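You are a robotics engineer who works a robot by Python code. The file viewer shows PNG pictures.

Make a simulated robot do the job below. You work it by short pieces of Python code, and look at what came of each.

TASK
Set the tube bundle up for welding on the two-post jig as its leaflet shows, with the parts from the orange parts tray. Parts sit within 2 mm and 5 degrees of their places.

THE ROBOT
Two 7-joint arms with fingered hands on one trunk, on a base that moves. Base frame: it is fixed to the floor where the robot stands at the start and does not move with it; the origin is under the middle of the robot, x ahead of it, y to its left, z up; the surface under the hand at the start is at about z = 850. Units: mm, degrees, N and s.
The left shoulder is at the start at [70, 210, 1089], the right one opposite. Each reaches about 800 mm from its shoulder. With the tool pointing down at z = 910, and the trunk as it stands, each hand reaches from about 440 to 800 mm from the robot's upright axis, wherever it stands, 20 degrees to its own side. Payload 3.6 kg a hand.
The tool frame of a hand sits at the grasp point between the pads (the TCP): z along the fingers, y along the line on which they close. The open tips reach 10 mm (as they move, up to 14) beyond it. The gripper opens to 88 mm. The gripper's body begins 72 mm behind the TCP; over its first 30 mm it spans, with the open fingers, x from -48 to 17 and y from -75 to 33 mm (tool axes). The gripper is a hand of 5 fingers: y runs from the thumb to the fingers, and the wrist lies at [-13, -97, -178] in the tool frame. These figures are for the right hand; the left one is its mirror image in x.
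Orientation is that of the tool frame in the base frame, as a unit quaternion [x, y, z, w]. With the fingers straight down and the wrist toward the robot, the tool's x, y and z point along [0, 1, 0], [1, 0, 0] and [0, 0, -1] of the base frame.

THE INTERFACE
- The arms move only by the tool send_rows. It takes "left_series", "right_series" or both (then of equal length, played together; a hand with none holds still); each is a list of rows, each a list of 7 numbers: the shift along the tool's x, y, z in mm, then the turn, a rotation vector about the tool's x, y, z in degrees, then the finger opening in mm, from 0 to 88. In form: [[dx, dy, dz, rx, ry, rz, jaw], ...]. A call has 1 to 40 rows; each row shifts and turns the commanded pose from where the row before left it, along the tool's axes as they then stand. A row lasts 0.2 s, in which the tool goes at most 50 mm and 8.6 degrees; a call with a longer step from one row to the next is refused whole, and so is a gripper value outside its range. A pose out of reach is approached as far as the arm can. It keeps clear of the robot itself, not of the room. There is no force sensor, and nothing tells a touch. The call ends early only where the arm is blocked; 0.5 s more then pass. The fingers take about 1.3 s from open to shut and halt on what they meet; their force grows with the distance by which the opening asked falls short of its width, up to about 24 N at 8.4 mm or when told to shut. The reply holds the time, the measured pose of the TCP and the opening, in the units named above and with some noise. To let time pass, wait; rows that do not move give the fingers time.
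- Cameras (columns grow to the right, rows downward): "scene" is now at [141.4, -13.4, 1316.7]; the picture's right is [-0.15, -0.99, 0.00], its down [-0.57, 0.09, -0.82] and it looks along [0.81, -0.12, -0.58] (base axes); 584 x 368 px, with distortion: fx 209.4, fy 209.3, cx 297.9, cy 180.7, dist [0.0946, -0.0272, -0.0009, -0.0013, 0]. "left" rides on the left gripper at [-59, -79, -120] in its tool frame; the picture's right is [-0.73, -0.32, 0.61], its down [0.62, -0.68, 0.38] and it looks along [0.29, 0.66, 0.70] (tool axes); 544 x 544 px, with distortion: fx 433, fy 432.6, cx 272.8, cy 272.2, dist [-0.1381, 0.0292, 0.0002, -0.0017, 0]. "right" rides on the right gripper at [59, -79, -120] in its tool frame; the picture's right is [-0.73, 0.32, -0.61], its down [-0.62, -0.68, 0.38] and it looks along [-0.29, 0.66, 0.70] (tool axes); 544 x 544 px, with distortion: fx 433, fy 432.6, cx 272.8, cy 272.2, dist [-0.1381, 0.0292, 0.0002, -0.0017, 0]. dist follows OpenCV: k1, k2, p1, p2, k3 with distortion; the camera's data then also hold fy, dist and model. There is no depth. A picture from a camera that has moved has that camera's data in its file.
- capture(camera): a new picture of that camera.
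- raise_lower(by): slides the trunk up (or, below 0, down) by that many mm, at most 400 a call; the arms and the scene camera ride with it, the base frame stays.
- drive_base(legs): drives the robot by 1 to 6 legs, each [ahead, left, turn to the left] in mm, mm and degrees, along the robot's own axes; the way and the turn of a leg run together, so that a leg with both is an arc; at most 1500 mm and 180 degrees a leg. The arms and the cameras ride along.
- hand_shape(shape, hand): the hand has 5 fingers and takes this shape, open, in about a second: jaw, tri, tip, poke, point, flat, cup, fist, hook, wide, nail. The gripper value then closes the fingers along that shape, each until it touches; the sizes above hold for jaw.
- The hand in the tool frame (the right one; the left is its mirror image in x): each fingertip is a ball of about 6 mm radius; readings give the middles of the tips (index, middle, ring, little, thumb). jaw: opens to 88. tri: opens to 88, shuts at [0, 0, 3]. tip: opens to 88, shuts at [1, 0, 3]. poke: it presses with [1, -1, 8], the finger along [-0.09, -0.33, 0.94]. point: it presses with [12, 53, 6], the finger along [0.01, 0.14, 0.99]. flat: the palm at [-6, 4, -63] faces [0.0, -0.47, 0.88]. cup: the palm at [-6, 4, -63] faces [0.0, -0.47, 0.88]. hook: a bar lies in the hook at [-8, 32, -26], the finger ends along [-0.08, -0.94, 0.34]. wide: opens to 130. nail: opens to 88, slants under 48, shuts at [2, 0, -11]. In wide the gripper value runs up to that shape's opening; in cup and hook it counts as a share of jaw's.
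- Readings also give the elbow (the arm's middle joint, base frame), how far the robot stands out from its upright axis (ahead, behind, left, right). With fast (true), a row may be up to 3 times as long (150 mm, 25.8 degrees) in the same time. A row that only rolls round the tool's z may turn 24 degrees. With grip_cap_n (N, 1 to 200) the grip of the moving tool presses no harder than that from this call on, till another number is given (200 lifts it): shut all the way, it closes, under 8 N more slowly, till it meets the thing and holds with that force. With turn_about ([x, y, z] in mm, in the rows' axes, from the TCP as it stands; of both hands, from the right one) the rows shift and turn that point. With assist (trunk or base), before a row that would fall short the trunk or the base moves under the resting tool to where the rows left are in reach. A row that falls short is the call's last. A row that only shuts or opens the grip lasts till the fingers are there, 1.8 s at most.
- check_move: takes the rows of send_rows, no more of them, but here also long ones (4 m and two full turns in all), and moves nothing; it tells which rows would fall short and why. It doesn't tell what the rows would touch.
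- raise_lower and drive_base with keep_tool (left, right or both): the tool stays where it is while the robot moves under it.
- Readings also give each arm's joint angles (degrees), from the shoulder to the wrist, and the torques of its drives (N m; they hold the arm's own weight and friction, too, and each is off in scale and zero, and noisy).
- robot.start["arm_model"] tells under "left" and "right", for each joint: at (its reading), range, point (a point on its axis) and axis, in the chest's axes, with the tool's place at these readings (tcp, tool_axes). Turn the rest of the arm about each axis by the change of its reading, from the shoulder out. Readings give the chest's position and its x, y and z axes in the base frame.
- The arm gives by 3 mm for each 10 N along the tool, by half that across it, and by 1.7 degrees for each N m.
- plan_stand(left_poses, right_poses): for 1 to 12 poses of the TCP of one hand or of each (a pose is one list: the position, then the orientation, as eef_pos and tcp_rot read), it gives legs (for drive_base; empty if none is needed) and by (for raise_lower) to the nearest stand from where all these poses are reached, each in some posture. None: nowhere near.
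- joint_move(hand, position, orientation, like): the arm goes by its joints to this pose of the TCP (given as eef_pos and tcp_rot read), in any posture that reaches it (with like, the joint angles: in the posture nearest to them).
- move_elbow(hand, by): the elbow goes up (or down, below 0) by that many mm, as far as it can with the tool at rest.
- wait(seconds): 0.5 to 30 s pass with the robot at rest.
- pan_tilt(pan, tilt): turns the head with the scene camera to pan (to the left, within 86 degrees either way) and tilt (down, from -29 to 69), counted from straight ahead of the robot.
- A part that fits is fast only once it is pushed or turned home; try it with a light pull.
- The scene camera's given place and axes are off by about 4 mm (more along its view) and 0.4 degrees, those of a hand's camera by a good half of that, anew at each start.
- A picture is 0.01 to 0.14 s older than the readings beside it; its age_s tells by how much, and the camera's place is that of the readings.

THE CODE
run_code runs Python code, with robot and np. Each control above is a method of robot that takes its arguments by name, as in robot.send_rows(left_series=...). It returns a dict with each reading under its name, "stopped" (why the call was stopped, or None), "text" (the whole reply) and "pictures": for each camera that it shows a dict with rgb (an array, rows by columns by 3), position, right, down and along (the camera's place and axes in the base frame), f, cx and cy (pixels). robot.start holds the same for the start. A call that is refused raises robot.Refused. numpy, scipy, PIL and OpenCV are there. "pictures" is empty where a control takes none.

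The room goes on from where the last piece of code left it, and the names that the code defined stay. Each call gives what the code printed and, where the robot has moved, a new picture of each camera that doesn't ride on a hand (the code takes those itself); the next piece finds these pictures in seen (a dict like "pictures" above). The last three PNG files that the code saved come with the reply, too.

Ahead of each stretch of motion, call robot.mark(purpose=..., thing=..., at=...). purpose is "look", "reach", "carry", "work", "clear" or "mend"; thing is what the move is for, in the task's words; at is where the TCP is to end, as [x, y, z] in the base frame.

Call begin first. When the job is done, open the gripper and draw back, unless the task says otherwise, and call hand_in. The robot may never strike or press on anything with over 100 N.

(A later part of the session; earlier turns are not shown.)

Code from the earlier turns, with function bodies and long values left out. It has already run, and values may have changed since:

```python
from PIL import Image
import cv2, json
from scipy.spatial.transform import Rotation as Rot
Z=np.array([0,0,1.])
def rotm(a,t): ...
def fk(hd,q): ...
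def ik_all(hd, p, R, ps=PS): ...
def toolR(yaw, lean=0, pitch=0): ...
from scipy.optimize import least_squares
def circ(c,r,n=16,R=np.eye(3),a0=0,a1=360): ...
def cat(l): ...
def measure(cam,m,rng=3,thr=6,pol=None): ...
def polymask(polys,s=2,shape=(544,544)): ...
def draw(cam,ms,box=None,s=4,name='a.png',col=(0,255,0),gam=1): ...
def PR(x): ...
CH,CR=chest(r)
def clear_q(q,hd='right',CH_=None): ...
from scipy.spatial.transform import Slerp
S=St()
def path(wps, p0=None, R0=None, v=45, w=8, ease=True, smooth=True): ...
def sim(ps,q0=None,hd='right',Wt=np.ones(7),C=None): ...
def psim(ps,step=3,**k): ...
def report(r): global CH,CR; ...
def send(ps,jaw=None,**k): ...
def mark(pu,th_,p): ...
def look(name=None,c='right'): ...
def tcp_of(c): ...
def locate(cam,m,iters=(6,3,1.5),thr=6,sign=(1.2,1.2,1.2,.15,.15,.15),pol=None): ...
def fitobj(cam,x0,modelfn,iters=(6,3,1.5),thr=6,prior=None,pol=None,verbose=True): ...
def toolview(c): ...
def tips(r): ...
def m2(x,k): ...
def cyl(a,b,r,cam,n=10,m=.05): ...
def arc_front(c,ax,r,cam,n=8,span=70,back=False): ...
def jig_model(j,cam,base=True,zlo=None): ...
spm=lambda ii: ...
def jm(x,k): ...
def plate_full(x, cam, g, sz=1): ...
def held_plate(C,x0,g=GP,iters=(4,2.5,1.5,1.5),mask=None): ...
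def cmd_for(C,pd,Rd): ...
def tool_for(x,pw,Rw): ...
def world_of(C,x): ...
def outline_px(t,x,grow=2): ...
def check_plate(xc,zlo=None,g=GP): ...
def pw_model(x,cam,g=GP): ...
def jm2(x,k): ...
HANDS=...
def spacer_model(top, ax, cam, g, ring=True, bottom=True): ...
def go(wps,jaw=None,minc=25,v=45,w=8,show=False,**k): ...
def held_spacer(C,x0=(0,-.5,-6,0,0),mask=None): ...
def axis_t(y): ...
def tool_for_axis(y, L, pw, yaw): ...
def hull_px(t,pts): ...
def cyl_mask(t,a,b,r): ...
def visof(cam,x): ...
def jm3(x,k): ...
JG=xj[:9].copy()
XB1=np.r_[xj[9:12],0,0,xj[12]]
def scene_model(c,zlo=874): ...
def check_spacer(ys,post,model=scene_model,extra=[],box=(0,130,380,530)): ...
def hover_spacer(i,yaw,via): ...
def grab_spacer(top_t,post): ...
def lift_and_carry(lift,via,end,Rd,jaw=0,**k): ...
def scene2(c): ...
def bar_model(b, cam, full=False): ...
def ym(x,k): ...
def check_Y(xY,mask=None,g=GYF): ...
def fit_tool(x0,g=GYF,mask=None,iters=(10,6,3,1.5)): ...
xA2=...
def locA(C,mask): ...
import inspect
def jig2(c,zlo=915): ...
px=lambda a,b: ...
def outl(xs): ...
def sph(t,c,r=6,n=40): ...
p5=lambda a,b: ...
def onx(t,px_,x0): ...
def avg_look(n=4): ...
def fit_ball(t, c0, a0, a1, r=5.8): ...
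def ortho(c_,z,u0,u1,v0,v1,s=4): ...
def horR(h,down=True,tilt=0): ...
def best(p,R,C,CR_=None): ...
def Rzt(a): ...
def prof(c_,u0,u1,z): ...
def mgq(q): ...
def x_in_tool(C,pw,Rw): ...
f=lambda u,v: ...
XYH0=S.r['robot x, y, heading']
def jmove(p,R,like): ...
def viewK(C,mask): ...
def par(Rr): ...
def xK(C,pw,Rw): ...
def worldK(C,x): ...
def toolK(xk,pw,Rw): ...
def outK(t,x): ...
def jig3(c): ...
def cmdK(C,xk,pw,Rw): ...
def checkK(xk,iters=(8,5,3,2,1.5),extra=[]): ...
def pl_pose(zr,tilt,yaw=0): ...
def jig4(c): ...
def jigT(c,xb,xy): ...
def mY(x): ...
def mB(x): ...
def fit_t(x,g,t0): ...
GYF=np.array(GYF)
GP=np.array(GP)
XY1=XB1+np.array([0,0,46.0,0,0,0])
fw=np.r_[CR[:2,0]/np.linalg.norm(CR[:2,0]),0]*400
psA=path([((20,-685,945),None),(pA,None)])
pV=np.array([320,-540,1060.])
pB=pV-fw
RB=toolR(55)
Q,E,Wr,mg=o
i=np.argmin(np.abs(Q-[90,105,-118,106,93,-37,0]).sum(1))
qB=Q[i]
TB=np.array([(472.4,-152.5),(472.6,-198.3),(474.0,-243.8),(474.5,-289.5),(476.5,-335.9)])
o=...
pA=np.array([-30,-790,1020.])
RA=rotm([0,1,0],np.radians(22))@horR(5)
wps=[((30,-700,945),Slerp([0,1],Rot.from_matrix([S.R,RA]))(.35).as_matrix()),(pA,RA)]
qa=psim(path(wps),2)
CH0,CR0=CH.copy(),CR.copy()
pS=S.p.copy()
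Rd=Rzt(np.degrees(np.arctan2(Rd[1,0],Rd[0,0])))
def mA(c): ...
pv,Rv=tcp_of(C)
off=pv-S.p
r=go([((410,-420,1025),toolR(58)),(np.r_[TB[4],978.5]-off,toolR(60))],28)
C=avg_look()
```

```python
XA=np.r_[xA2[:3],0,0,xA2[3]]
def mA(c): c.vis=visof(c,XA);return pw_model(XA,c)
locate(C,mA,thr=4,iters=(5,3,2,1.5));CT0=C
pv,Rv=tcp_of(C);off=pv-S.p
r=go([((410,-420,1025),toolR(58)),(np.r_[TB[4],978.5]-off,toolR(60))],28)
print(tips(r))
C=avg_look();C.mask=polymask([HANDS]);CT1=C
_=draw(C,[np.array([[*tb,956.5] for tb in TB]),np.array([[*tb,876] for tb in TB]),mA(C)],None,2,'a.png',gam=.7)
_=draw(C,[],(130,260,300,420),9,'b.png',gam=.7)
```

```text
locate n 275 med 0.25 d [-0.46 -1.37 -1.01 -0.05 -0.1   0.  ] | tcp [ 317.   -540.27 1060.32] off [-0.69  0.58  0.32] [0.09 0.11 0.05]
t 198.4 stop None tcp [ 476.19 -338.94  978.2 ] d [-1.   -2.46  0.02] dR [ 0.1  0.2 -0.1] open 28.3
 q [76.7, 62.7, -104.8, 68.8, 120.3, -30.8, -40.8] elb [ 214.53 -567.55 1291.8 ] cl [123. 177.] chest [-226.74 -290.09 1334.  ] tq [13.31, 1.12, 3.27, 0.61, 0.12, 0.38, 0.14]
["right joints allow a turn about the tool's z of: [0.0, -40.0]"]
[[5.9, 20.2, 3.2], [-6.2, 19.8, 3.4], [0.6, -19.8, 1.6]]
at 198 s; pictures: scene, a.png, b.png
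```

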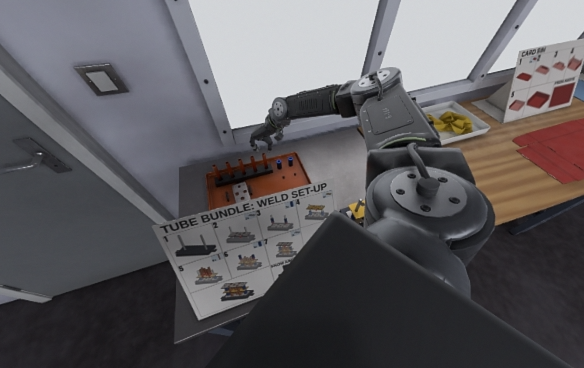

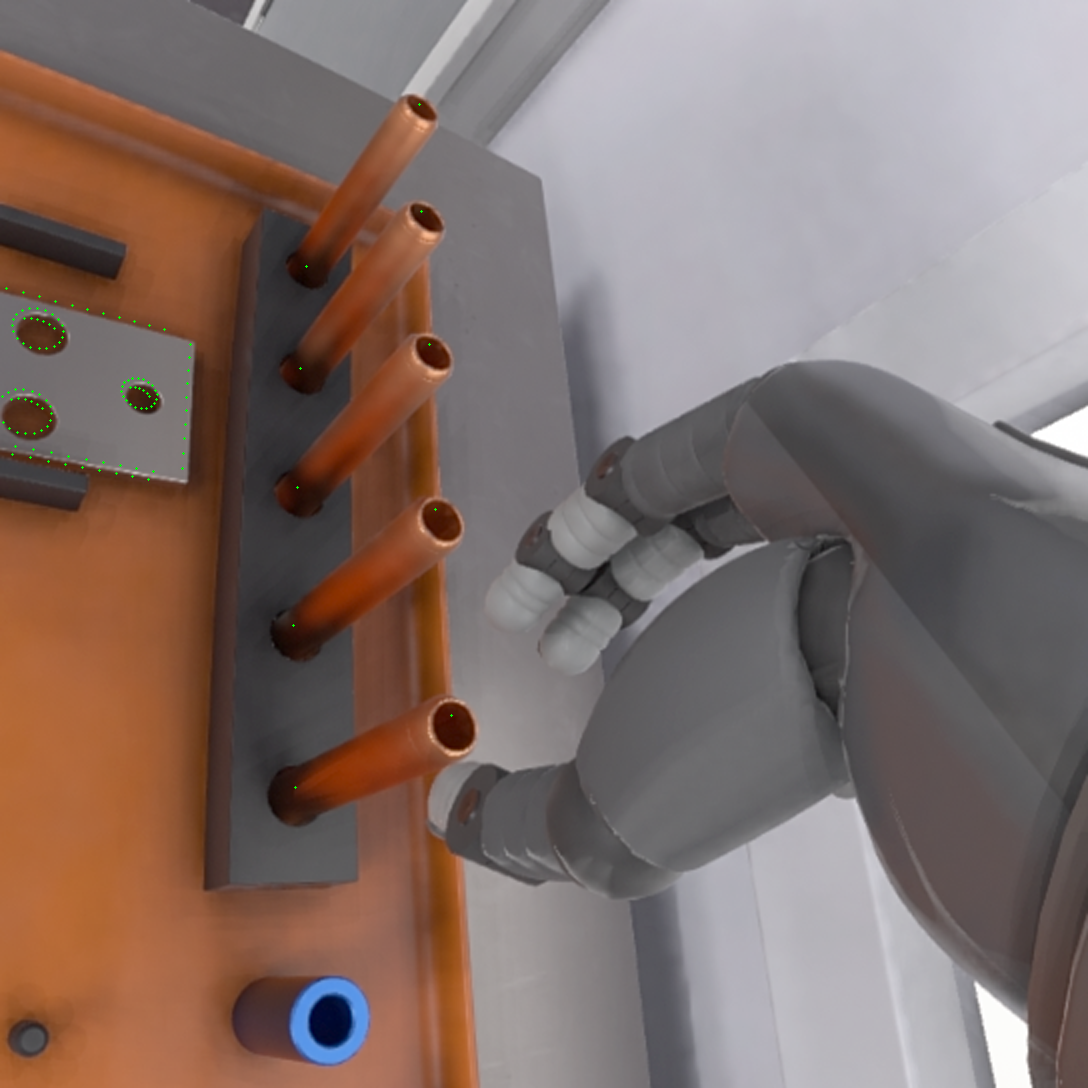

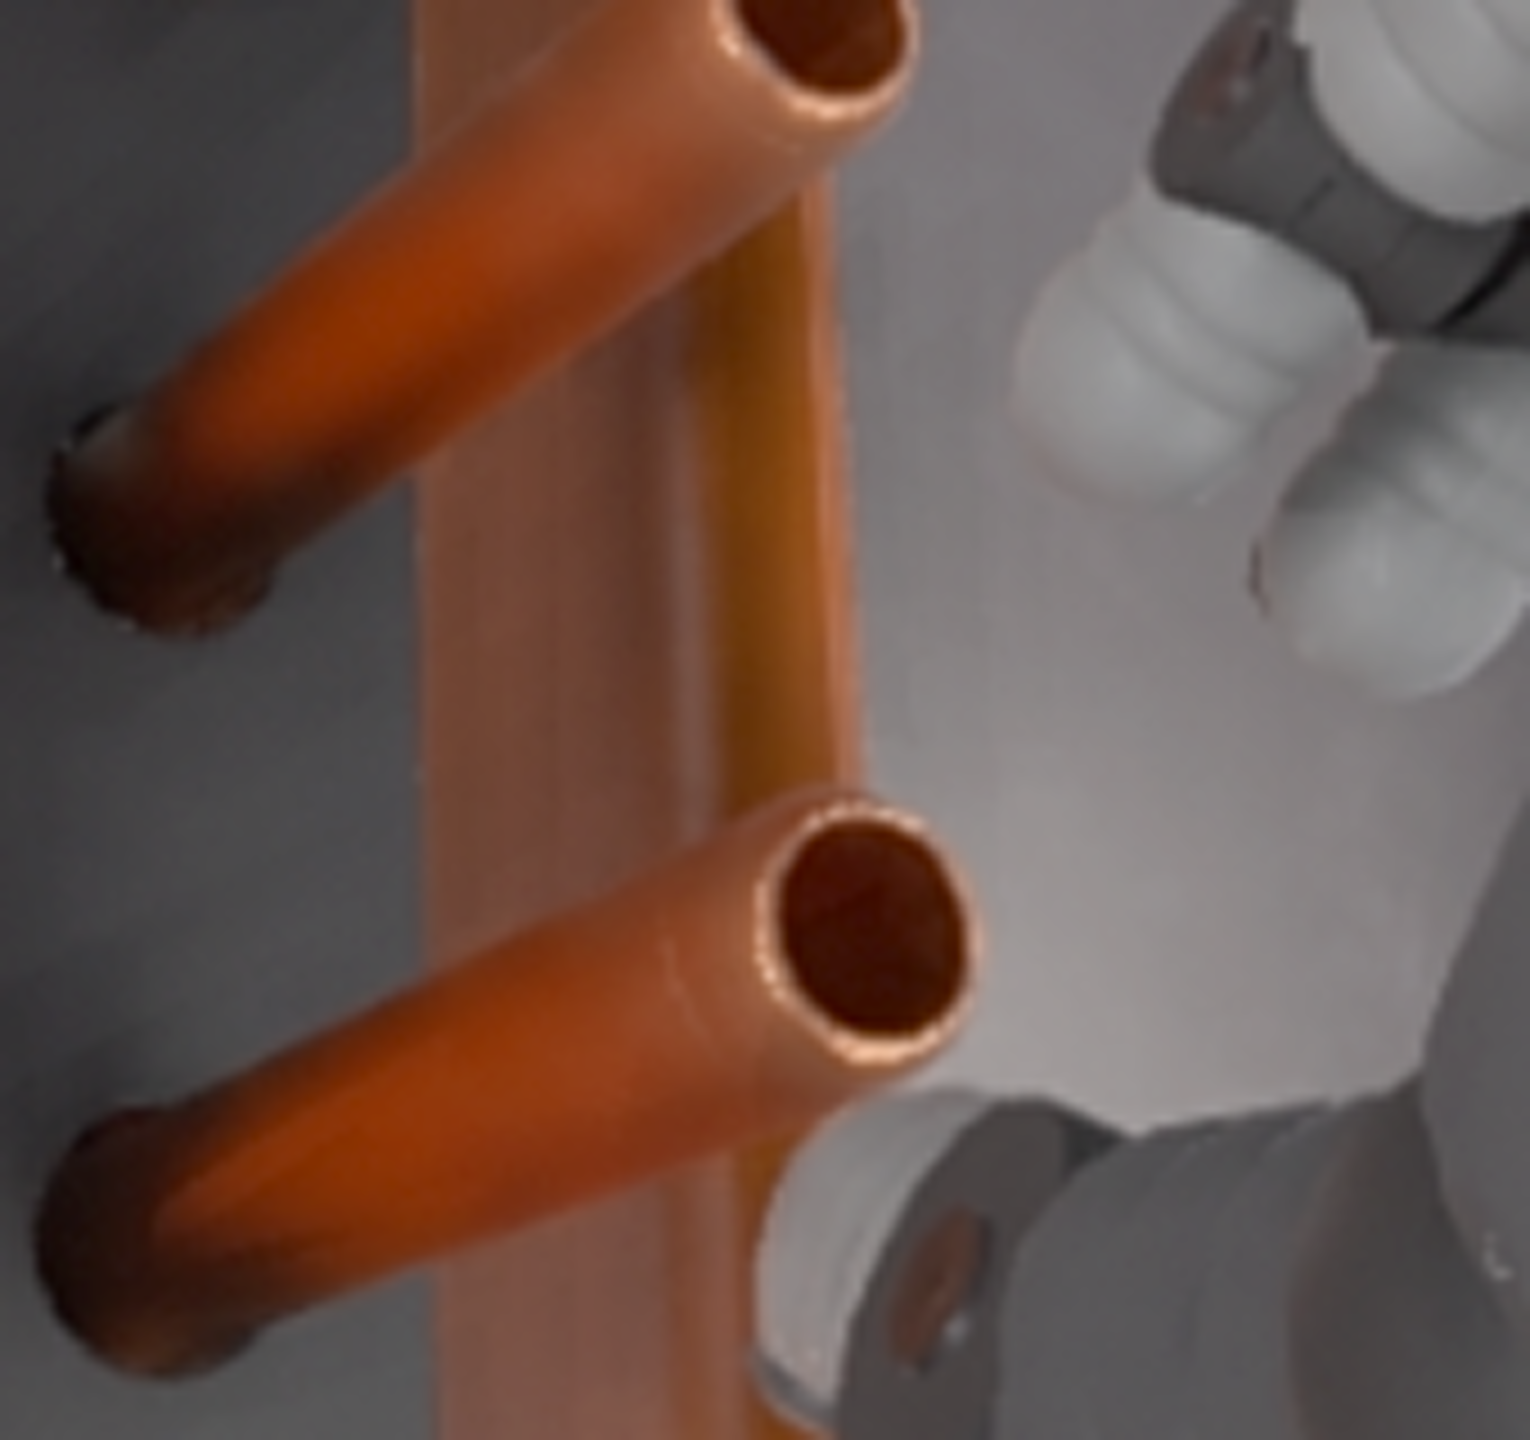

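```python
locate(CT1,mA,thr=4,iters=(6,3,2,1.5),sign=(2,2,2,.12,.12,.12))
def tube_model(top,ax,cam,g,s0=9,s1=70,ring=True,bottom=False,n=12):
    ro,rt,ri,L=g[:4];ax=np.array(ax,float);ax/=np.linalg.norm(ax);e=np.cross(ax,[1,0,0.]);e/=np.linalg.norm(e);R=np.array([e,np.cross(ax,e),ax]).T;top=np.array(top,float)
    l=[cyl(top+ax*s0,top+ax*s1,ro,cam,n)]
    if ring:l+=[circ(top,ri,16,R)]
    if bottom:l.append(arc_front(top+ax*L,ax,rt,cam,10,70))
    return cat(l)
def tb_par(y,i): return np.r_[y[5*0+4*i:4*i+2],y[20]],np.array([y[4*i+2]/100,y[4*i+3]/100,-1.])
y=np.r_[np.c_[TB+[0,-1],np.zeros((5,2))].ravel(),956.5,7,4.7]
def tm(y,c): return cat([tube_model(*tb_par(y,i),c,[y[21],5.7,y[22],100],s1=62) for i in range(5)])
for rng in(4,2.5,1.5,1.5):
    ms=[measure(c,tm(y,c),rng,4) for c in(CT0,CT1)]
    def res(y):
        e=np.concatenate([((c.proj(tm(y,c)[0][ok])-a[ok])*n[ok]).sum(1) for c,(a,n,ok) in zip((CT0,CT1),ms)])/(.35 if rng<2.5 else 1)
        return np.sign(e)*np.sqrt(np.log1p(e*e))
    y=least_squares(res,y,max_nfev=30).x
print(y[:20].reshape(5,4),y[20:])
TBn=y[:20].reshape(5,4)[:,:2].copy();TBZ=y[20];GT=np.array([y[21],5.7,y[22],100.])
_=draw(CT1,[tm(y,CT1)],(120,30,260,420),4,'a.png',gam=.7)
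# taper profile of the nearest tube
c=CT1;top,ax=tb_par(y,4);ax/=np.linalg.norm(ax)
for s in(0.5,2,4,6,8,10,15,25,40):
    m=cyl(top+ax*(s-.2),top+ax*(s+.2),6.6,c,2);c.mask=None;a,n,ok=measure(c,m,3,3);e=((a-c.proj(m[0]))*n).sum(1);sc_=np.linalg.norm(top+ax*s-c.pos)/433*.97;print(s,np.round(6.6+np.array([e[0],-e[2]])*sc_*1,2),np.round(6.6-np.array([e[0],-e[2]])*sc_*1,2))
c.mask=polymask([HANDS])
```

```text
locate n 113 med 0.15 d [-1.56 -1.8   0.29  0.02 -0.02  0.05] | tcp [ 474.34 -337.17  978.71] off [-2.84 -0.7   0.53] [ 0.18  0.3  -0.02]
[[ 471.69 -151.69   -0.57   -0.22]
 [ 472.54 -197.96   -2.68   -3.48]
 [ 473.63 -244.04   -3.77   -3.84]
 [ 474.51 -290.13   -2.83   -1.88]
 [ 475.49 -336.11   -1.92   -0.45]] [956.03   6.76   4.94]
0.5 [7.39 7.79] [5.81 5.41]
2 [7.5  7.41] [5.7  5.79]
4 [6.08 7.79] [7.12 5.41]
6 [6.19 6.41] [7.01 6.79]
8 [6.3  6.26] [6.9  6.94]
10 [6.37 5.7 ] [6.83 7.5 ]
15 [6.49 6.11] [6.71 7.09]
25 [6.36 6.47] [6.84 6.73]
40 [6.39 6.39] [6.81 6.81]
at 198 s; pictures: a.png
```

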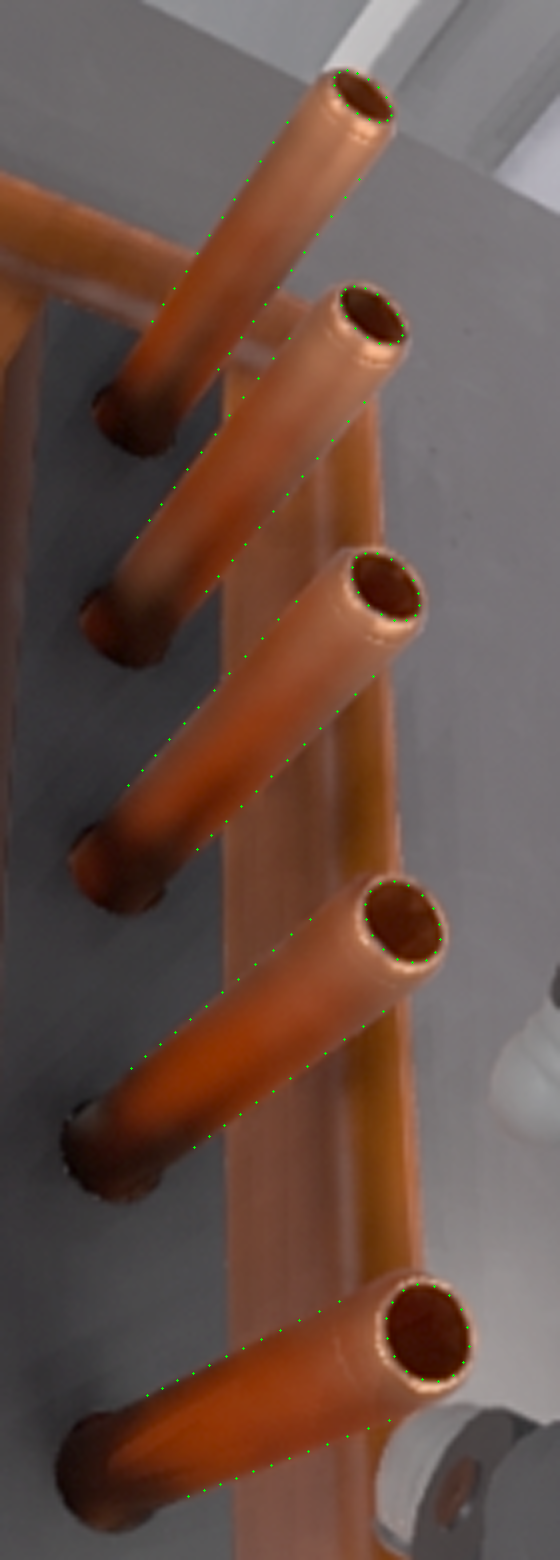

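```python
GT=np.array([6.85,5.7,4.95,102.])
pv,Rv=tcp_of(CT1);top_t=Rv.T@(np.r_[TBn[4],TBZ]-pv);print(top_t)
HOL={k:XY1[:3]+PR(XY1)@[a,-b,0] for k,(a,b) in dict(NL=(28,-15),NR=(-28,-15),C=(0,0),FL=(28,15),FR=(-28,15)).items()};print(HOL)
r=go([(S.p+S.R@(top_t-[0,1,-6.5]),None)],24,v=14)
r=send([(S.p,S.R)],0,grip_cap_n=6);print(tips(r))
mark('carry','copper tube',HOL['NL']+[0,0,45])
r=go([(S.p+[0,0,34],None)],0,v=11);print(tips(r))
C=avg_look();t=toolview(C)
_=draw(t,[tube_model([0,1,-6.5],[0,0,1],t,GT,s1=95,bottom=True)],(110,260,330,450),7,'a.png',gam=.7)
```

```text
[-0.6   1.49 22.68]
{'NL': array([ 145.69, -608.97,  916.85]), 'NR': array([ 146.16, -664.96,  916.85]), 'C': array([ 160.92, -636.84,  916.85]), 'FL': array([ 175.69, -608.72,  916.85]), 'FR': array([ 176.16, -664.71,  916.85])}
t 199.5 stop None tcp [ 478.24 -337.92  948.8 ] d [ 0.29 -1.57 -0.2 ] dR [ 0.1  0.2 -0.1] open 25.6
 q [71.0, 59.8, -101.7, 64.0, 123.6, -29.3, -45.9] elb [ 213.85 -555.83 1271.5 ] cl [105. 183.] chest [-226.48 -289.79 1334.  ] tq [13.29, 1.73, 3.35, 0.24, 0.25, 0.4, 0.0]
["right joints allow a turn about the tool's z of: [10.0, -30.0]"]
t 201.0 stop None tcp [ 478.38 -337.91  948.7 ] d [ 0.43 -1.56 -0.3 ] dR [ 0.1  0.1 -0.1] open 7.3
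 q [71.0, 59.8, -101.7, 64.0, 123.6, -29.3, -45.9] elb [ 213.85 -555.83 1271.5 ] cl [105. 183.] chest [-226.41 -289.85 1334.  ] tq [13.35, 2.57, 3.53, 0.48, 0.17, 0.34, 0.01]
["right joints allow a turn about the tool's z of: [10.0, -30.0]"]
[[7.7, 7.1, 3.9], [-7.2, 7.9, 2.7], [-0.5, -12.1, 1.8]]
t 202.4 stop None tcp [ 477.23 -337.72  982.3 ] d [-0.72 -1.37 -0.7 ] dR [ 0.1  0.1 -0.1] open 7.3
 q [77.1, 62.6, -104.9, 68.8, 120.1, -30.9, -40.6] elb [ 217.1  -566.06 1291.7 ] cl [126. 179.] chest [-226.13 -289.83 1335.2 ] tq [14.3, 1.25, 3.56, 0.1, 0.27, 0.31, 0.0]
["right joints allow a turn about the tool's z of: [0.0, -40.0]"]
[[6.6, 6.6, 3.3], [-6.9, 6.6, 2.3], [-0.5, -12.1, 1.8]]
at 202 s; pictures: scene, a.png
```

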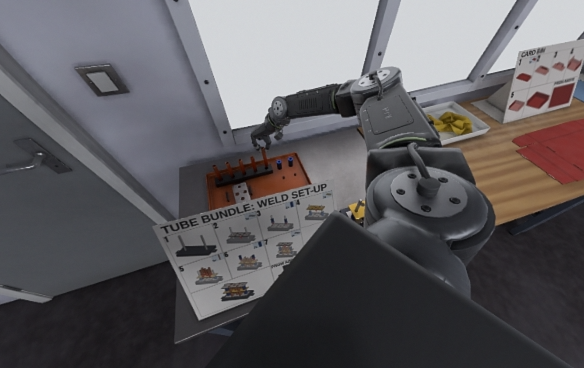

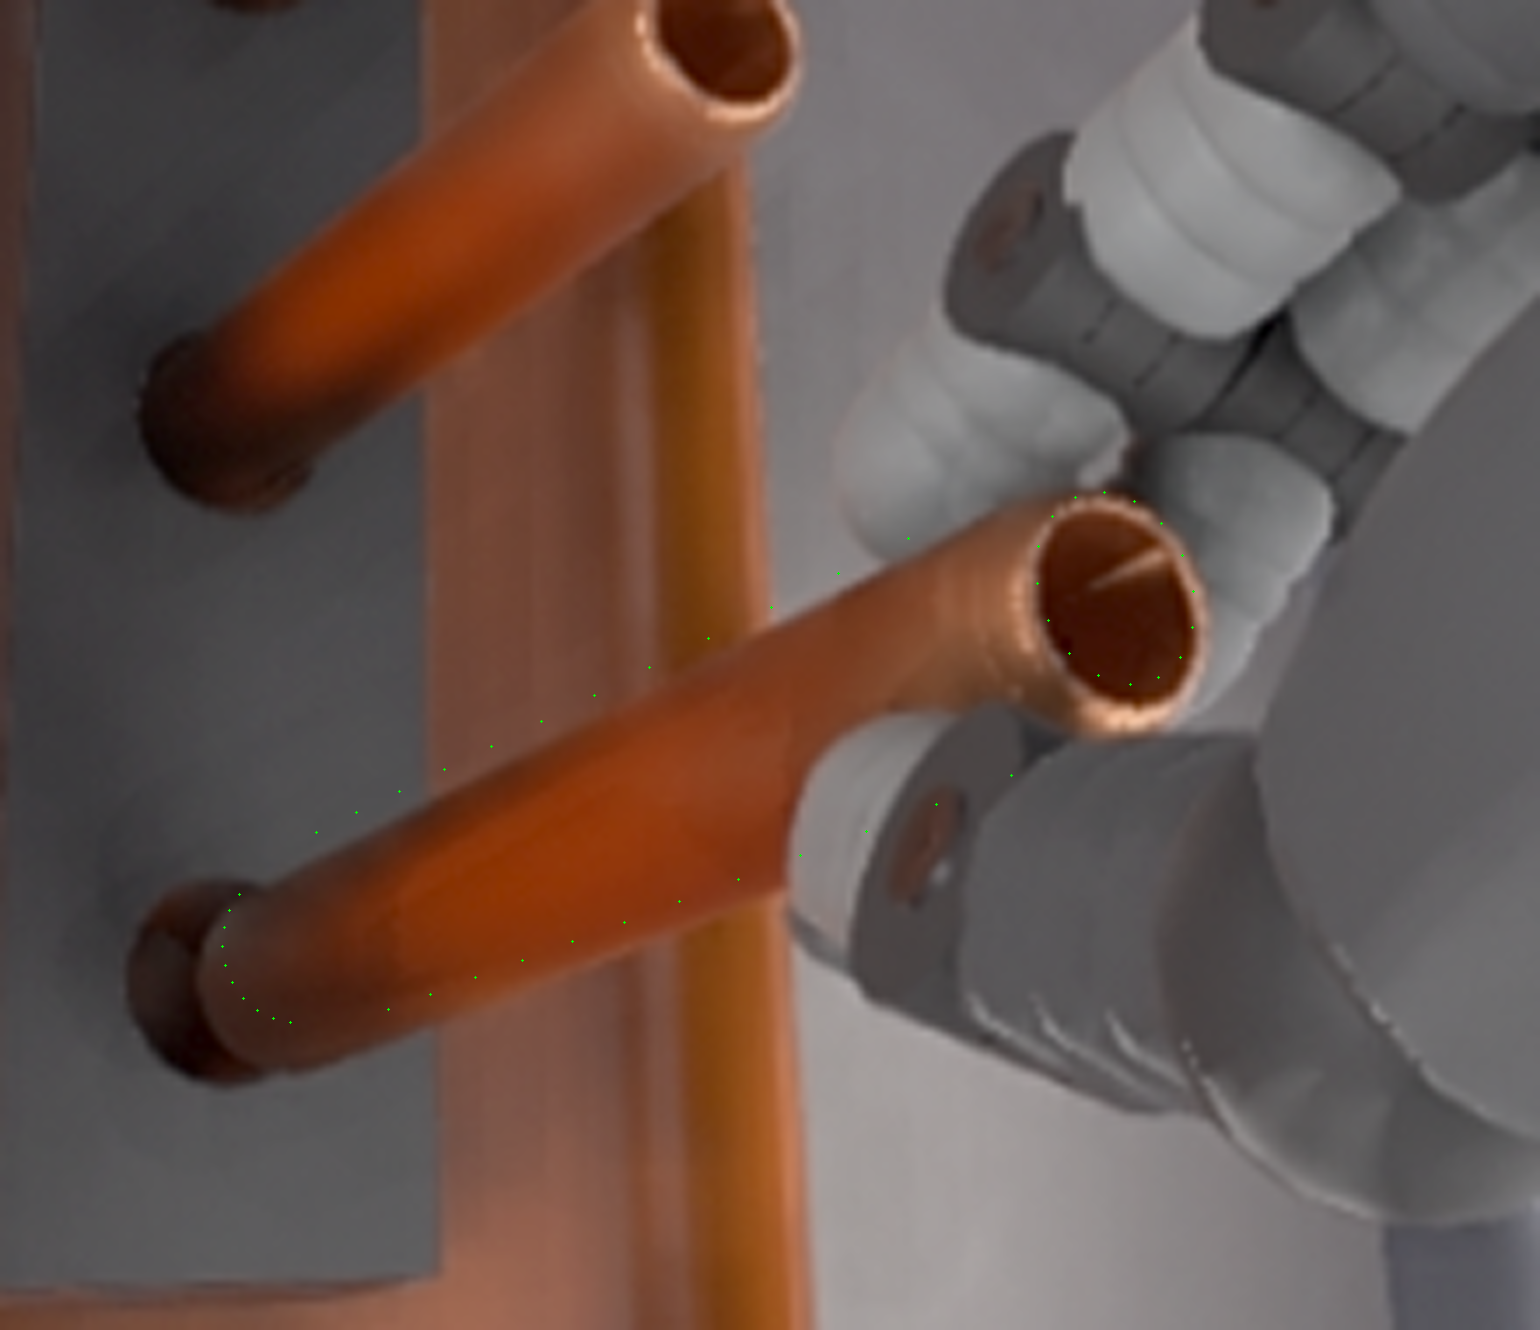

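```python
HTB=[(221,380),(224,368),(234,360),(252,359),(262,365),(276,363),(290,364),(292,345),(302,318),(330,280),(366,192),(376,182),(420,176),(544,200),(544,544),(490,490),(425,400),(400,402),(340,428),(318,438),(288,430),(262,418),(222,396)]
FTB=[(228,328),(243,300),(250,280),(282,250),(300,226),(366,192),(330,280),(302,318),(298,345),(284,358),(284,340),(272,328),(258,330),(238,340)]
def held_tube(C,x0,L=None,pz=.5,verbose=True,iters=(8,5,3,2,1.5)):
    t=toolview(C);t.mask=polymask([HTB]);x0=np.array(x0,float)
    def f(y):
        g=GT.copy()
        if L is None:g[3]=y[5]
        else:g[3]=L
        return tube_model(y[:3],axis_t(y),t,g,s0=18,s1=g[3]-6,bottom=True,n=20)
    y=fitobj(t,x0,f,iters=iters,thr=3,prior=lambda y:np.r_[(y[2]-x0[2])/pz,(y[3:5]-x0[3:5])/8,(y[5:]-102)/5],verbose=verbose);return y,t,f(y)
for z0 in(-6.5,):
  for pz in(.3,3):
    yt,t,m=held_tube(C,[0,0,z0,0,-2,102],pz=pz);print('bottom',yt[:3]+yt[5]*axis_t(yt))
for L in(100,102,104):
    yt,t,m=held_tube(C,[0,0,-6.5,0,-2],L=L,pz=.3);print('bottom',yt[:3]+L*axis_t(yt))
yt,t,m=held_tube(C,[0,0,-6.5,0,-2],L=102,pz=.3,verbose=False)
_=draw(t,[m],(110,260,330,450),7,'a.png',gam=.7)
```

```text
fit n 60 / 66 med 0.17 x [ -0.35  -0.04  -6.56   0.19  -1.44 102.23] sd [0.14 0.21 0.28 0.24 0.34 1.57]
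bottom [-0.   -2.61 95.65]
fit n 60 / 66 med 0.17 x [  0.06  -0.68  -7.47  -0.02  -1.09 102.99] sd [0.34 0.49 0.7  0.29 0.42 1.69]
bottom [ 0.03 -2.64 95.5 ]
fit n 60 / 66 med 0.15 x [-0.36 -0.03 -6.55  0.52 -1.91] sd [0.14 0.2  0.27 0.07 0.09]
bottom [ 0.54 -3.37 93.39]
fit n 60 / 66 med 0.16 x [-0.35 -0.04 -6.55  0.23 -1.48] sd [0.14 0.21 0.28 0.07 0.09]
bottom [ 0.06 -2.69 95.41]
fit n 58 / 66 med 0.38 x [-0.65 -0.04 -6.49  1.6  -3.1 ] sd [0.17 0.2  0.28 0.11 0.1 ]
bottom [ 2.25 -5.66 97.32]
at 202 s; pictures: a.png
```

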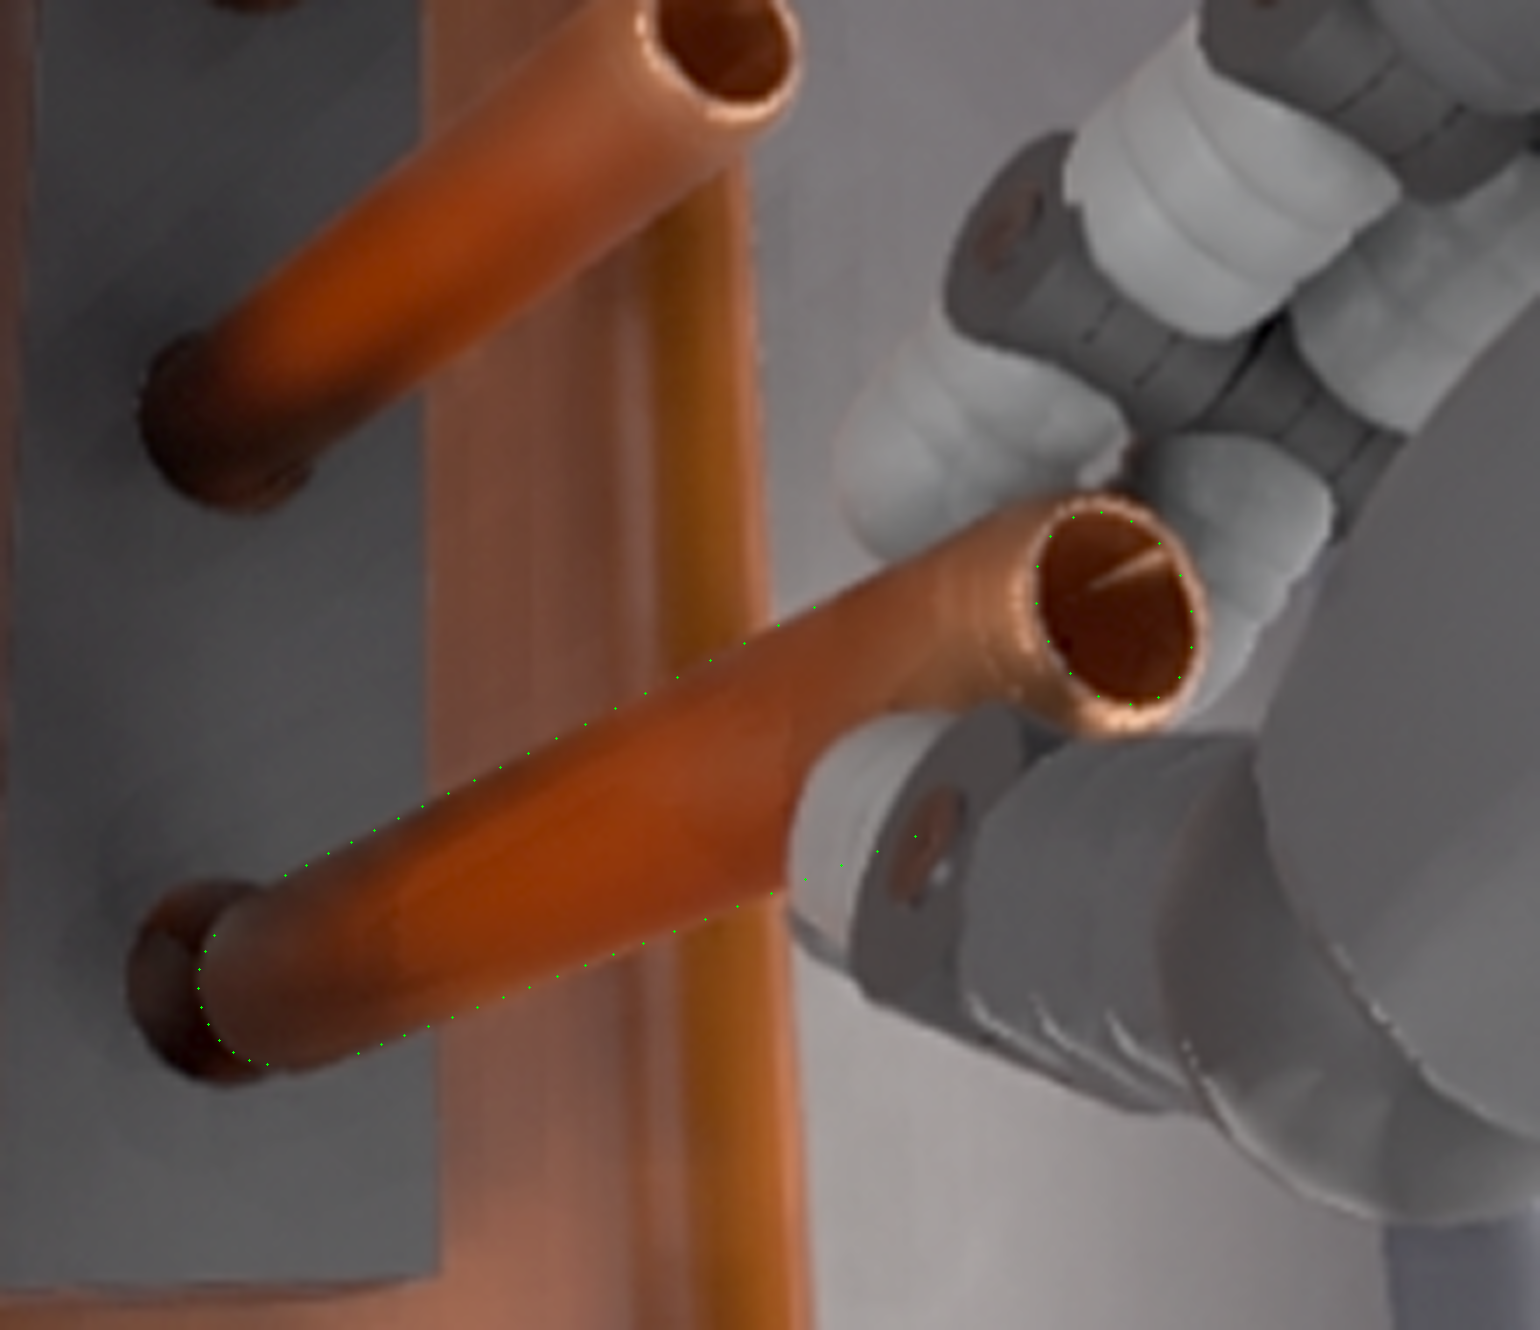

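```python
LT=102.
def tube_tool(yt,bottom,Rnom):
    # tool pose that makes the tube vertical with its lower end at 'bottom'
    a=Rnom@axis_t(yt);v=np.cross(a,-Z);R=Rot.from_rotvec(v/max(np.linalg.norm(v),1e-9)*np.arcsin(np.linalg.norm(v))).as_matrix()@Rnom
    return np.array(bottom)-R@(yt[:3]+LT*axis_t(yt)),R
PLACED={}
def placed_masks(C):
    return [cyl_mask(C,h,h+[0,0,50.5],8) for h in PLACED.values()]
def top_model(c):
    c.vis=visof(c,XY1);return cat([jig_model(JG,c,zlo=919),pw_model(XY1,c,GYF)])
def check_tube(yt,hole,box=(0,150,400,544)):
    C=avg_look();yt,t,m=held_tube(C,yt,L=LT,pz=.25)
    C.mask=polymask([HTB,FTB,cyl_mask(t,yt[:3],yt[:3]+LT*axis_t(yt),8.5)]+placed_masks(C))
    pv,Rv=locate(C,top_model,thr=4,iters=(8,5,3,2,1.5),sign=(2,2,2,.15,.15,.15))
    print('bottom',pv+Rv@(yt[:3]+LT*axis_t(yt))-hole,'top',pv+Rv@yt[:3]-hole)
    _=draw(C,[top_model(C),m[0]@Rv.T+pv],box,3,'a.png',gam=.7);return C,yt
OJ=np.array([-3.5,-1.2,1.0])
h=HOL['NL'];pe,Re=tube_tool(yt,h+[0,0,8],toolR(15))
wps=[((420,-400,1015),toolR(55)),((300,-570,1035),toolR(35)),((205,-615,1030),toolR(20)),(pe-OJ,Re)]
r=go(wps,0,v=40,show=True);print(tips(r))
C,yt=check_tube(yt,h)
```

```text
0 [ 465. -349.  991.] [  80.   66. -107.   74.  116.  -30.  -36.] err 0.0 cl [129. 166.] elb [ 208. -584. 1300.]
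3 [ 394. -438. 1022.] [  88.   90. -113.  100.   95.  -29.  -15.] err 0.0 cl [124.  93.] elb [ 128. -678. 1323.]
6 [ 332. -538. 1034.] [  87.  111. -111.  111.   90.  -30.  -13.] err 0.0 cl [126.  57.] elb [  25. -729. 1329.]
9 [ 237. -608. 1032.] [  83.  133. -114.  123.   79.  -26.   -2.] err 0.0 cl [147.  85.] elb [ -91. -738. 1348.]
12 [ 149. -607. 1019.] [  76.  147. -124.  136.   41.  -17.   32.] err 0.0 cl [166.  93.] elb [-160. -720. 1379.]
min clearance [121.  57.] max err 0.0
t 205.6 stop None tcp [ 150.36 -607.81 1022.  ] d [ 1.05 -0.41  2.7 ] dR [-0.1 -0.1  0. ] open 4.4
 q [77.4, 147.0, -124.3, 135.4, 43.1, -17.3, 29.4] elb [-165.37 -720.68 1375.5 ] cl [168.  95.] chest [-227.76 -290.67 1338.2 ] tq [-8.13, 0.99, 2.78, 2.47, 0.06, 0.51, 0.07]
["right joints allow a turn about the tool's z of: [0.0, -260.0]"]
[[8.4, 7.1, 3.7], [-6.9, 6.6, 2.3], [-0.2, -11.0, 2.7]]
fit n 62 / 66 med 0.13 x [ 0.65  0.01 -6.61 -2.43 -1.77] sd [0.12 0.17 0.23 0.06 0.08]
locate n 344 med 0.17 d [-0.65 -1.11 -1.17 -0.    0.01 -0.12] | tcp [ 149.82 -607.49 1020.05] off [ 0.5  -0.09  0.76] [-0.13 -0.06  0.02]
bottom [ 4.63 -2.84  7.94] top [  3.79   2.1  109.81]
at 206 s; pictures: scene, a.png
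```

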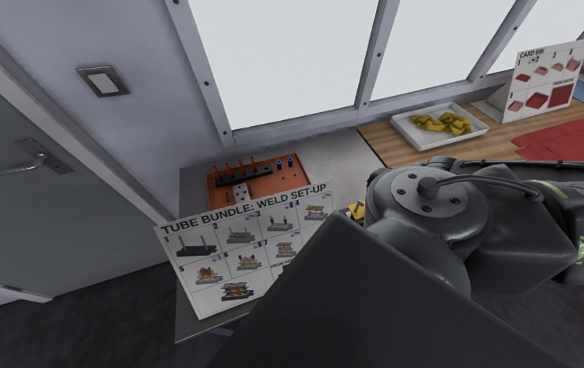

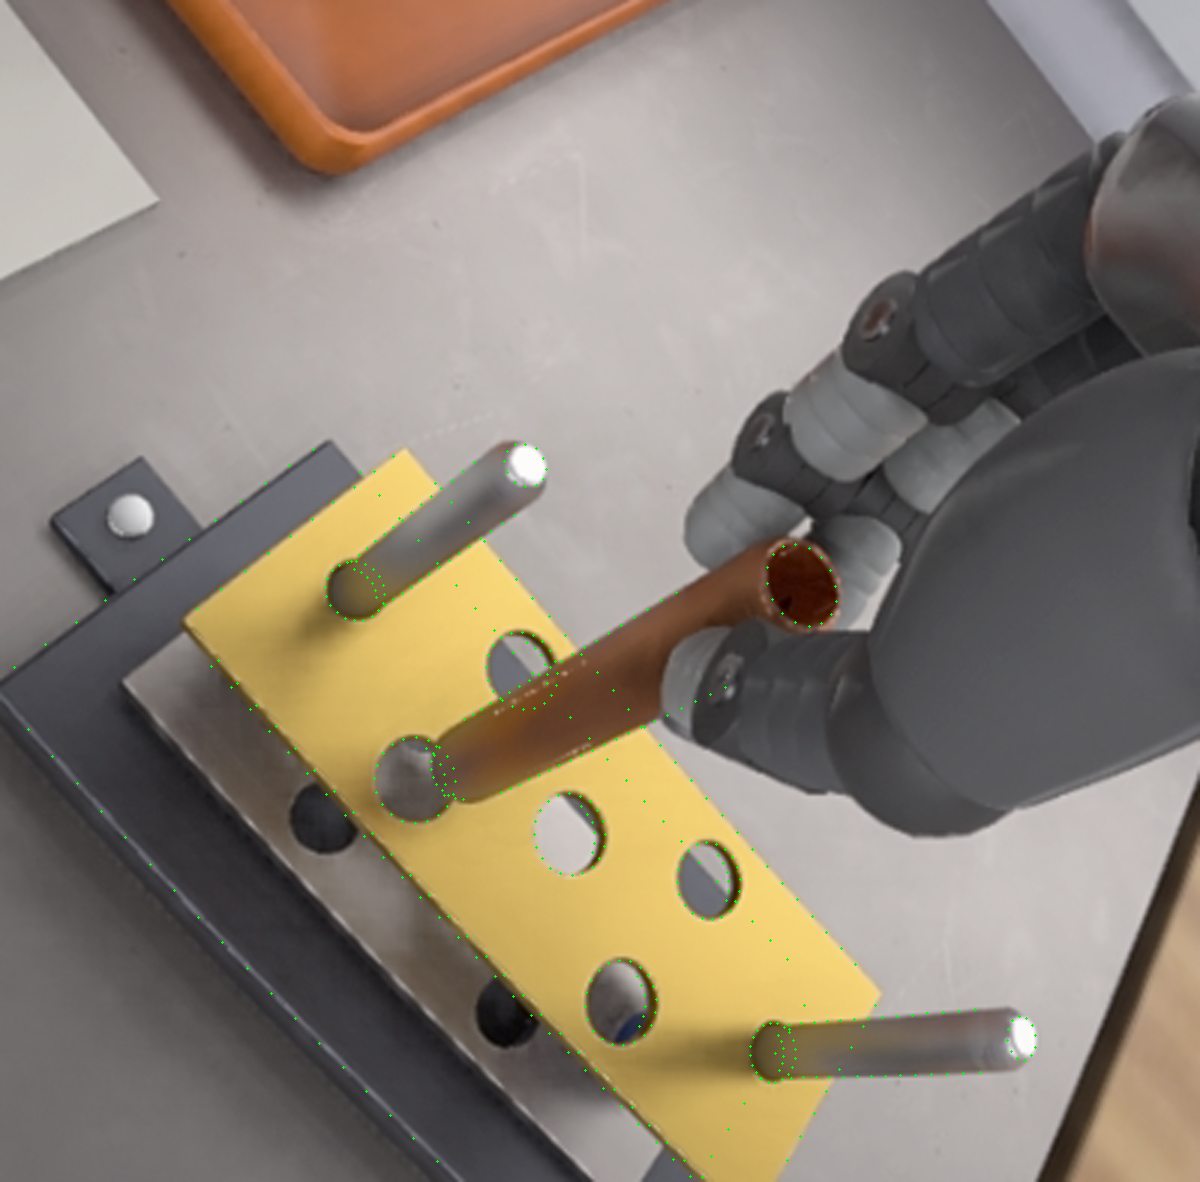

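```python
def aim_tube(C,yt,bottom):
    pv,Rv=tcp_of(C);return cmd_for(C,*tube_tool(yt,bottom,Rv))
r=go([aim_tube(C,yt,h+[0,0,2.5])],0,v=4,w=1.5);print(tips(r))
C,yt=check_tube(yt,h)
```

```text
t 207.3 stop None tcp [ 144.57 -611.55 1014.4 ] d [-0.9  -2.37  0.44] dR [-0.3  0.  -0.1] open 4.4
 q [72.9, 144.6, -125.1, 133.5, 39.9, -10.8, 35.6] elb [-150.93 -722.04 1392.2 ] cl [174. 100.] chest [-228.45 -290.87 1337.  ] tq [-7.26, 1.44, 2.54, 1.9, -0.1, 0.39, 0.01]
["right joints allow a turn about the tool's z of: [0.0, -260.0]"]
[[8.4, 7.1, 3.7], [-8.2, 6.8, 4.6], [-0.2, -12.2, 1.6]]
fit n 61 / 66 med 0.26 x [ 0.05  0.52 -6.5  -0.1  -4.93] sd [0.12 0.17 0.23 0.07 0.09]
locate n 326 med 0.19 d [-1.35 -1.38 -0.58 -0.05  0.01 -0.07] | tcp [ 144.53 -608.87 1013.68] off [-0.94  0.31 -0.28] [-0.26 -0.07 -0.04]
bottom [-7.3   2.3   1.58] top [ -0.8   -0.02 103.35]
at 207 s; pictures: scene, a.png
```

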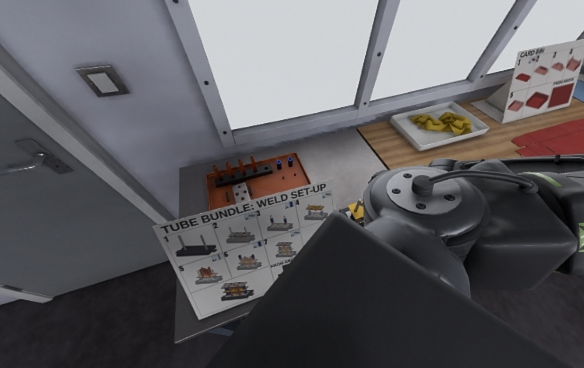

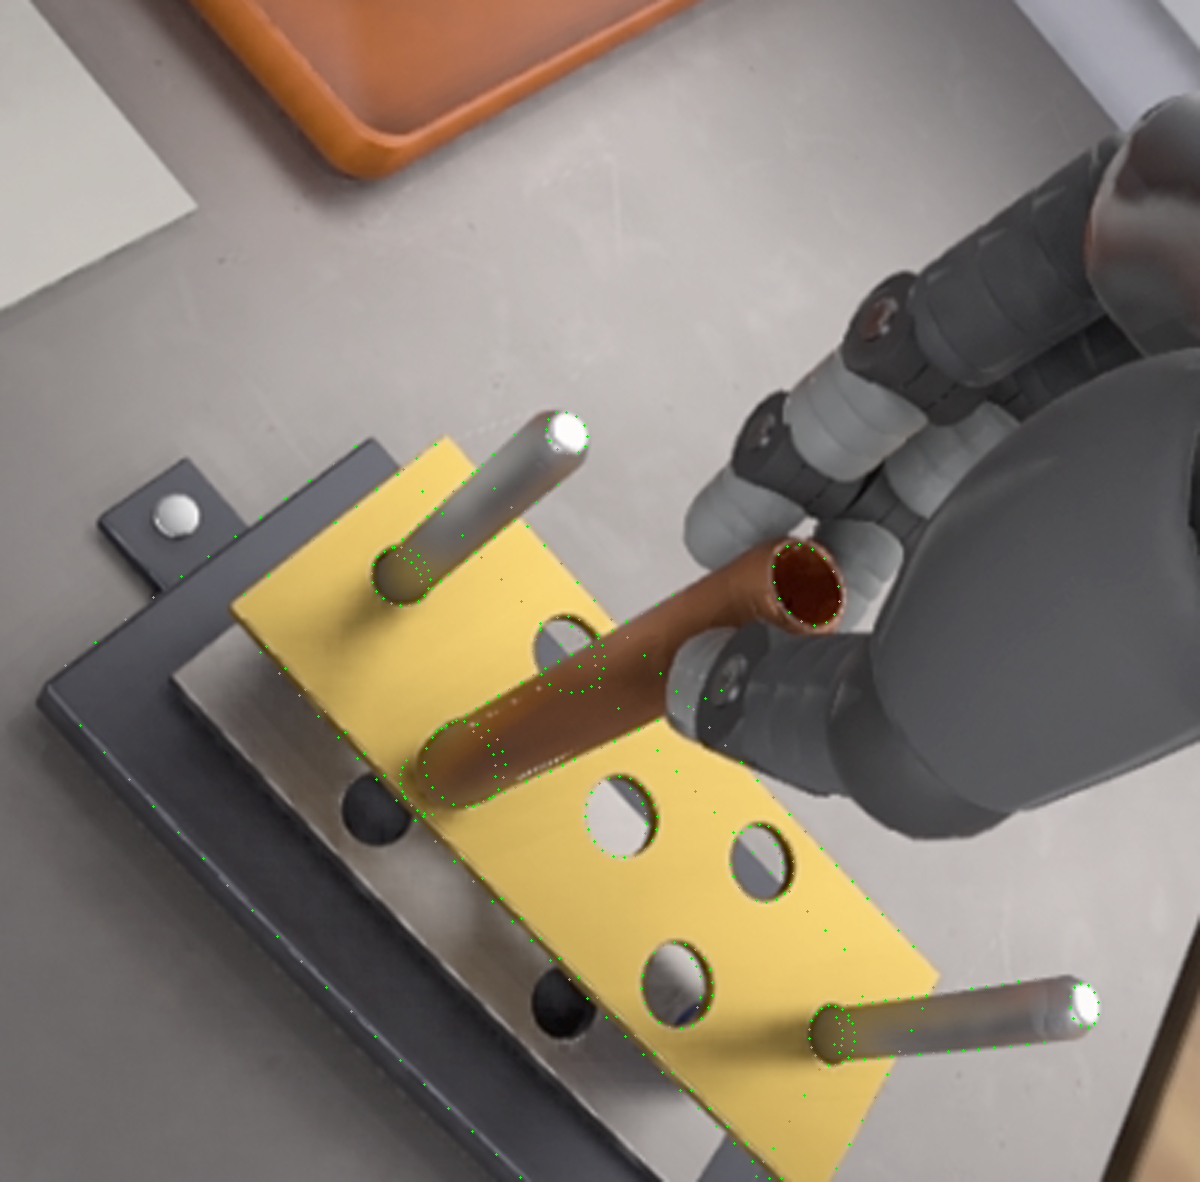

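```python
C8_=avg_look(10)
im=C8_.rgb[375:435,120:195].astype(float);im=(im-im.min())/(im.max()-im.min())
a=cv2.resize((255*im**.9).astype('u1'),None,fx=12,fy=12,interpolation=cv2.INTER_CUBIC)
g=C8_.g;ch=(g[1]-g[2])/(g[0]+1);rg_=g[1]/(g[0]+1)
b=rg_[375:435,120:195];b=((b-b.min())/(b.max()-b.min())*255).astype('u1');b=cv2.resize(np.dstack([b]*3),None,fx=12,fy=12,interpolation=cv2.INTER_CUBIC)
Image.fromarray(np.hstack([a,b])).save('b.png')
for a0 in([0,-2],[-1,-3],[-2.4,-1.8]):
    y_,t,m=held_tube(C8_,np.r_[yt[:3],a0],L=LT,pz=.25,iters=(3,2,1.5))
```

```text
fit n 57 / 66 med 0.13 x [ 0.06  0.56 -6.48 -0.86 -3.79] sd [0.12 0.17 0.23 0.09 0.13]
fit n 60 / 66 med 0.15 x [ 0.04  0.57 -6.44 -0.67 -4.07] sd [0.12 0.17 0.23 0.08 0.09]
fit n 60 / 66 med 0.15 x [ 0.04  0.56 -6.46 -0.67 -4.07] sd [0.12 0.17 0.23 0.08 0.09]
at 207 s; pictures: b.png
```

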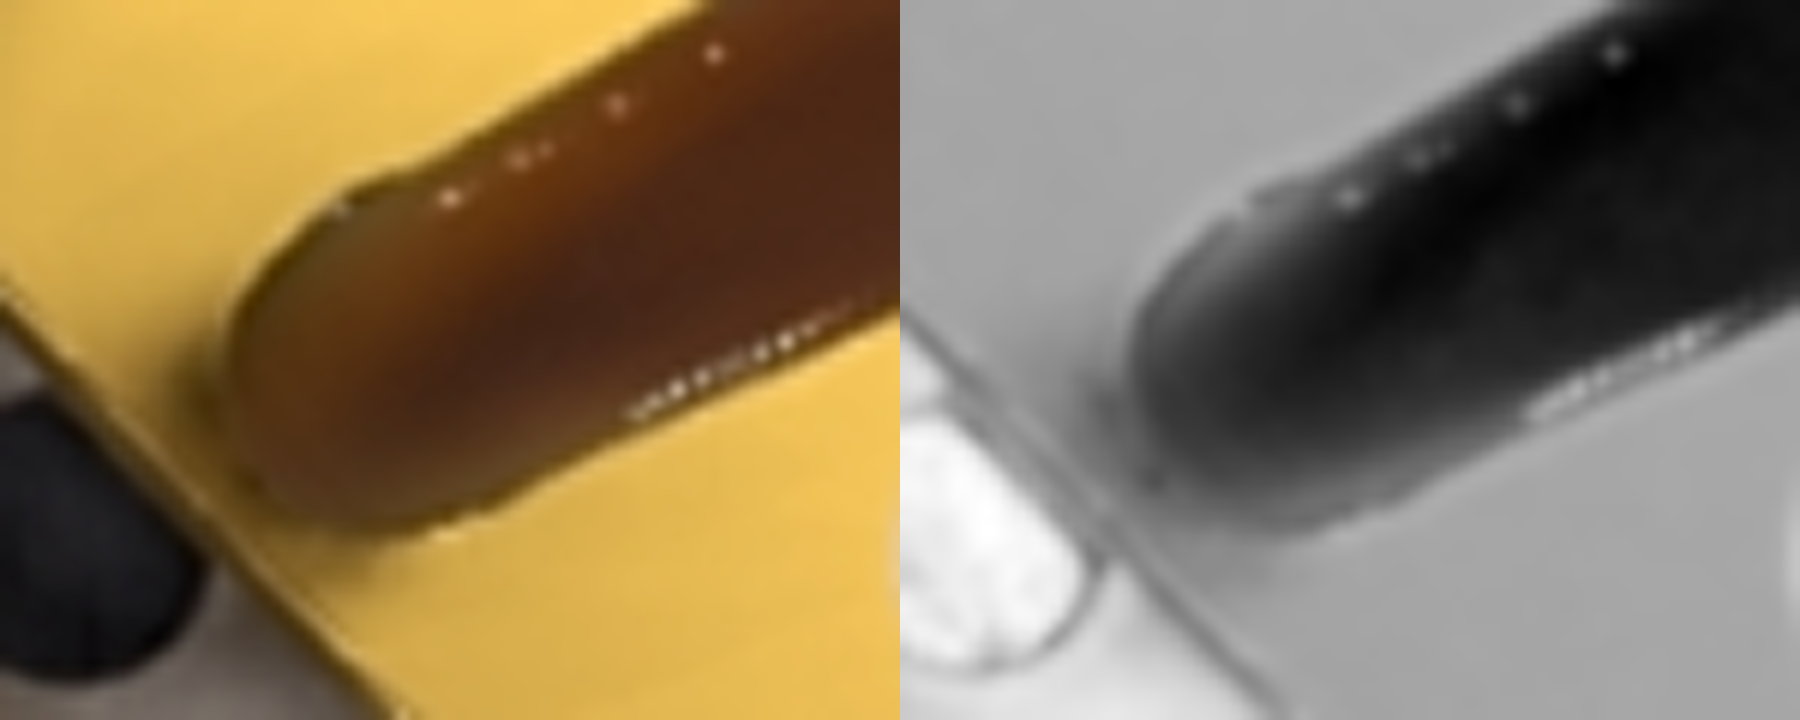

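```python
yt=y_.copy()
for k in range(3):
    r=robot.wait(seconds=.5);S.r=r;C=avg_look(4);yt,t,m=held_tube(C,yt,L=LT,pz=.25,iters=(3,2,1.5));print(r['t'],r['right_opening'],tips(r))
```

```text
fit n 60 / 66 med 0.17 x [-0.1   0.6  -6.4  -0.59 -4.33] sd [0.12 0.17 0.23 0.07 0.09]
207.8 4.4 [[8.4, 7.1, 3.7], [-8.2, 6.8, 4.6], [-0.2, -12.2, 1.6]]
fit n 60 / 66 med 0.2 x [-0.16  0.63 -6.33 -0.39 -4.57] sd [0.13 0.17 0.23 0.07 0.09]
208.3 4.4 [[8.4, 7.1, 3.7], [-8.2, 6.8, 4.6], [-0.2, -12.2, 1.6]]
fit n 61 / 66 med 0.26 x [-0.19  0.69 -6.24 -0.09 -5.07] sd [0.13 0.17 0.23 0.07 0.09]
208.8 4.4 [[8.4, 7.1, 3.7], [-8.2, 6.8, 4.6], [-0.2, -12.2, 1.6]]
at 209 s; pictures: scene
```

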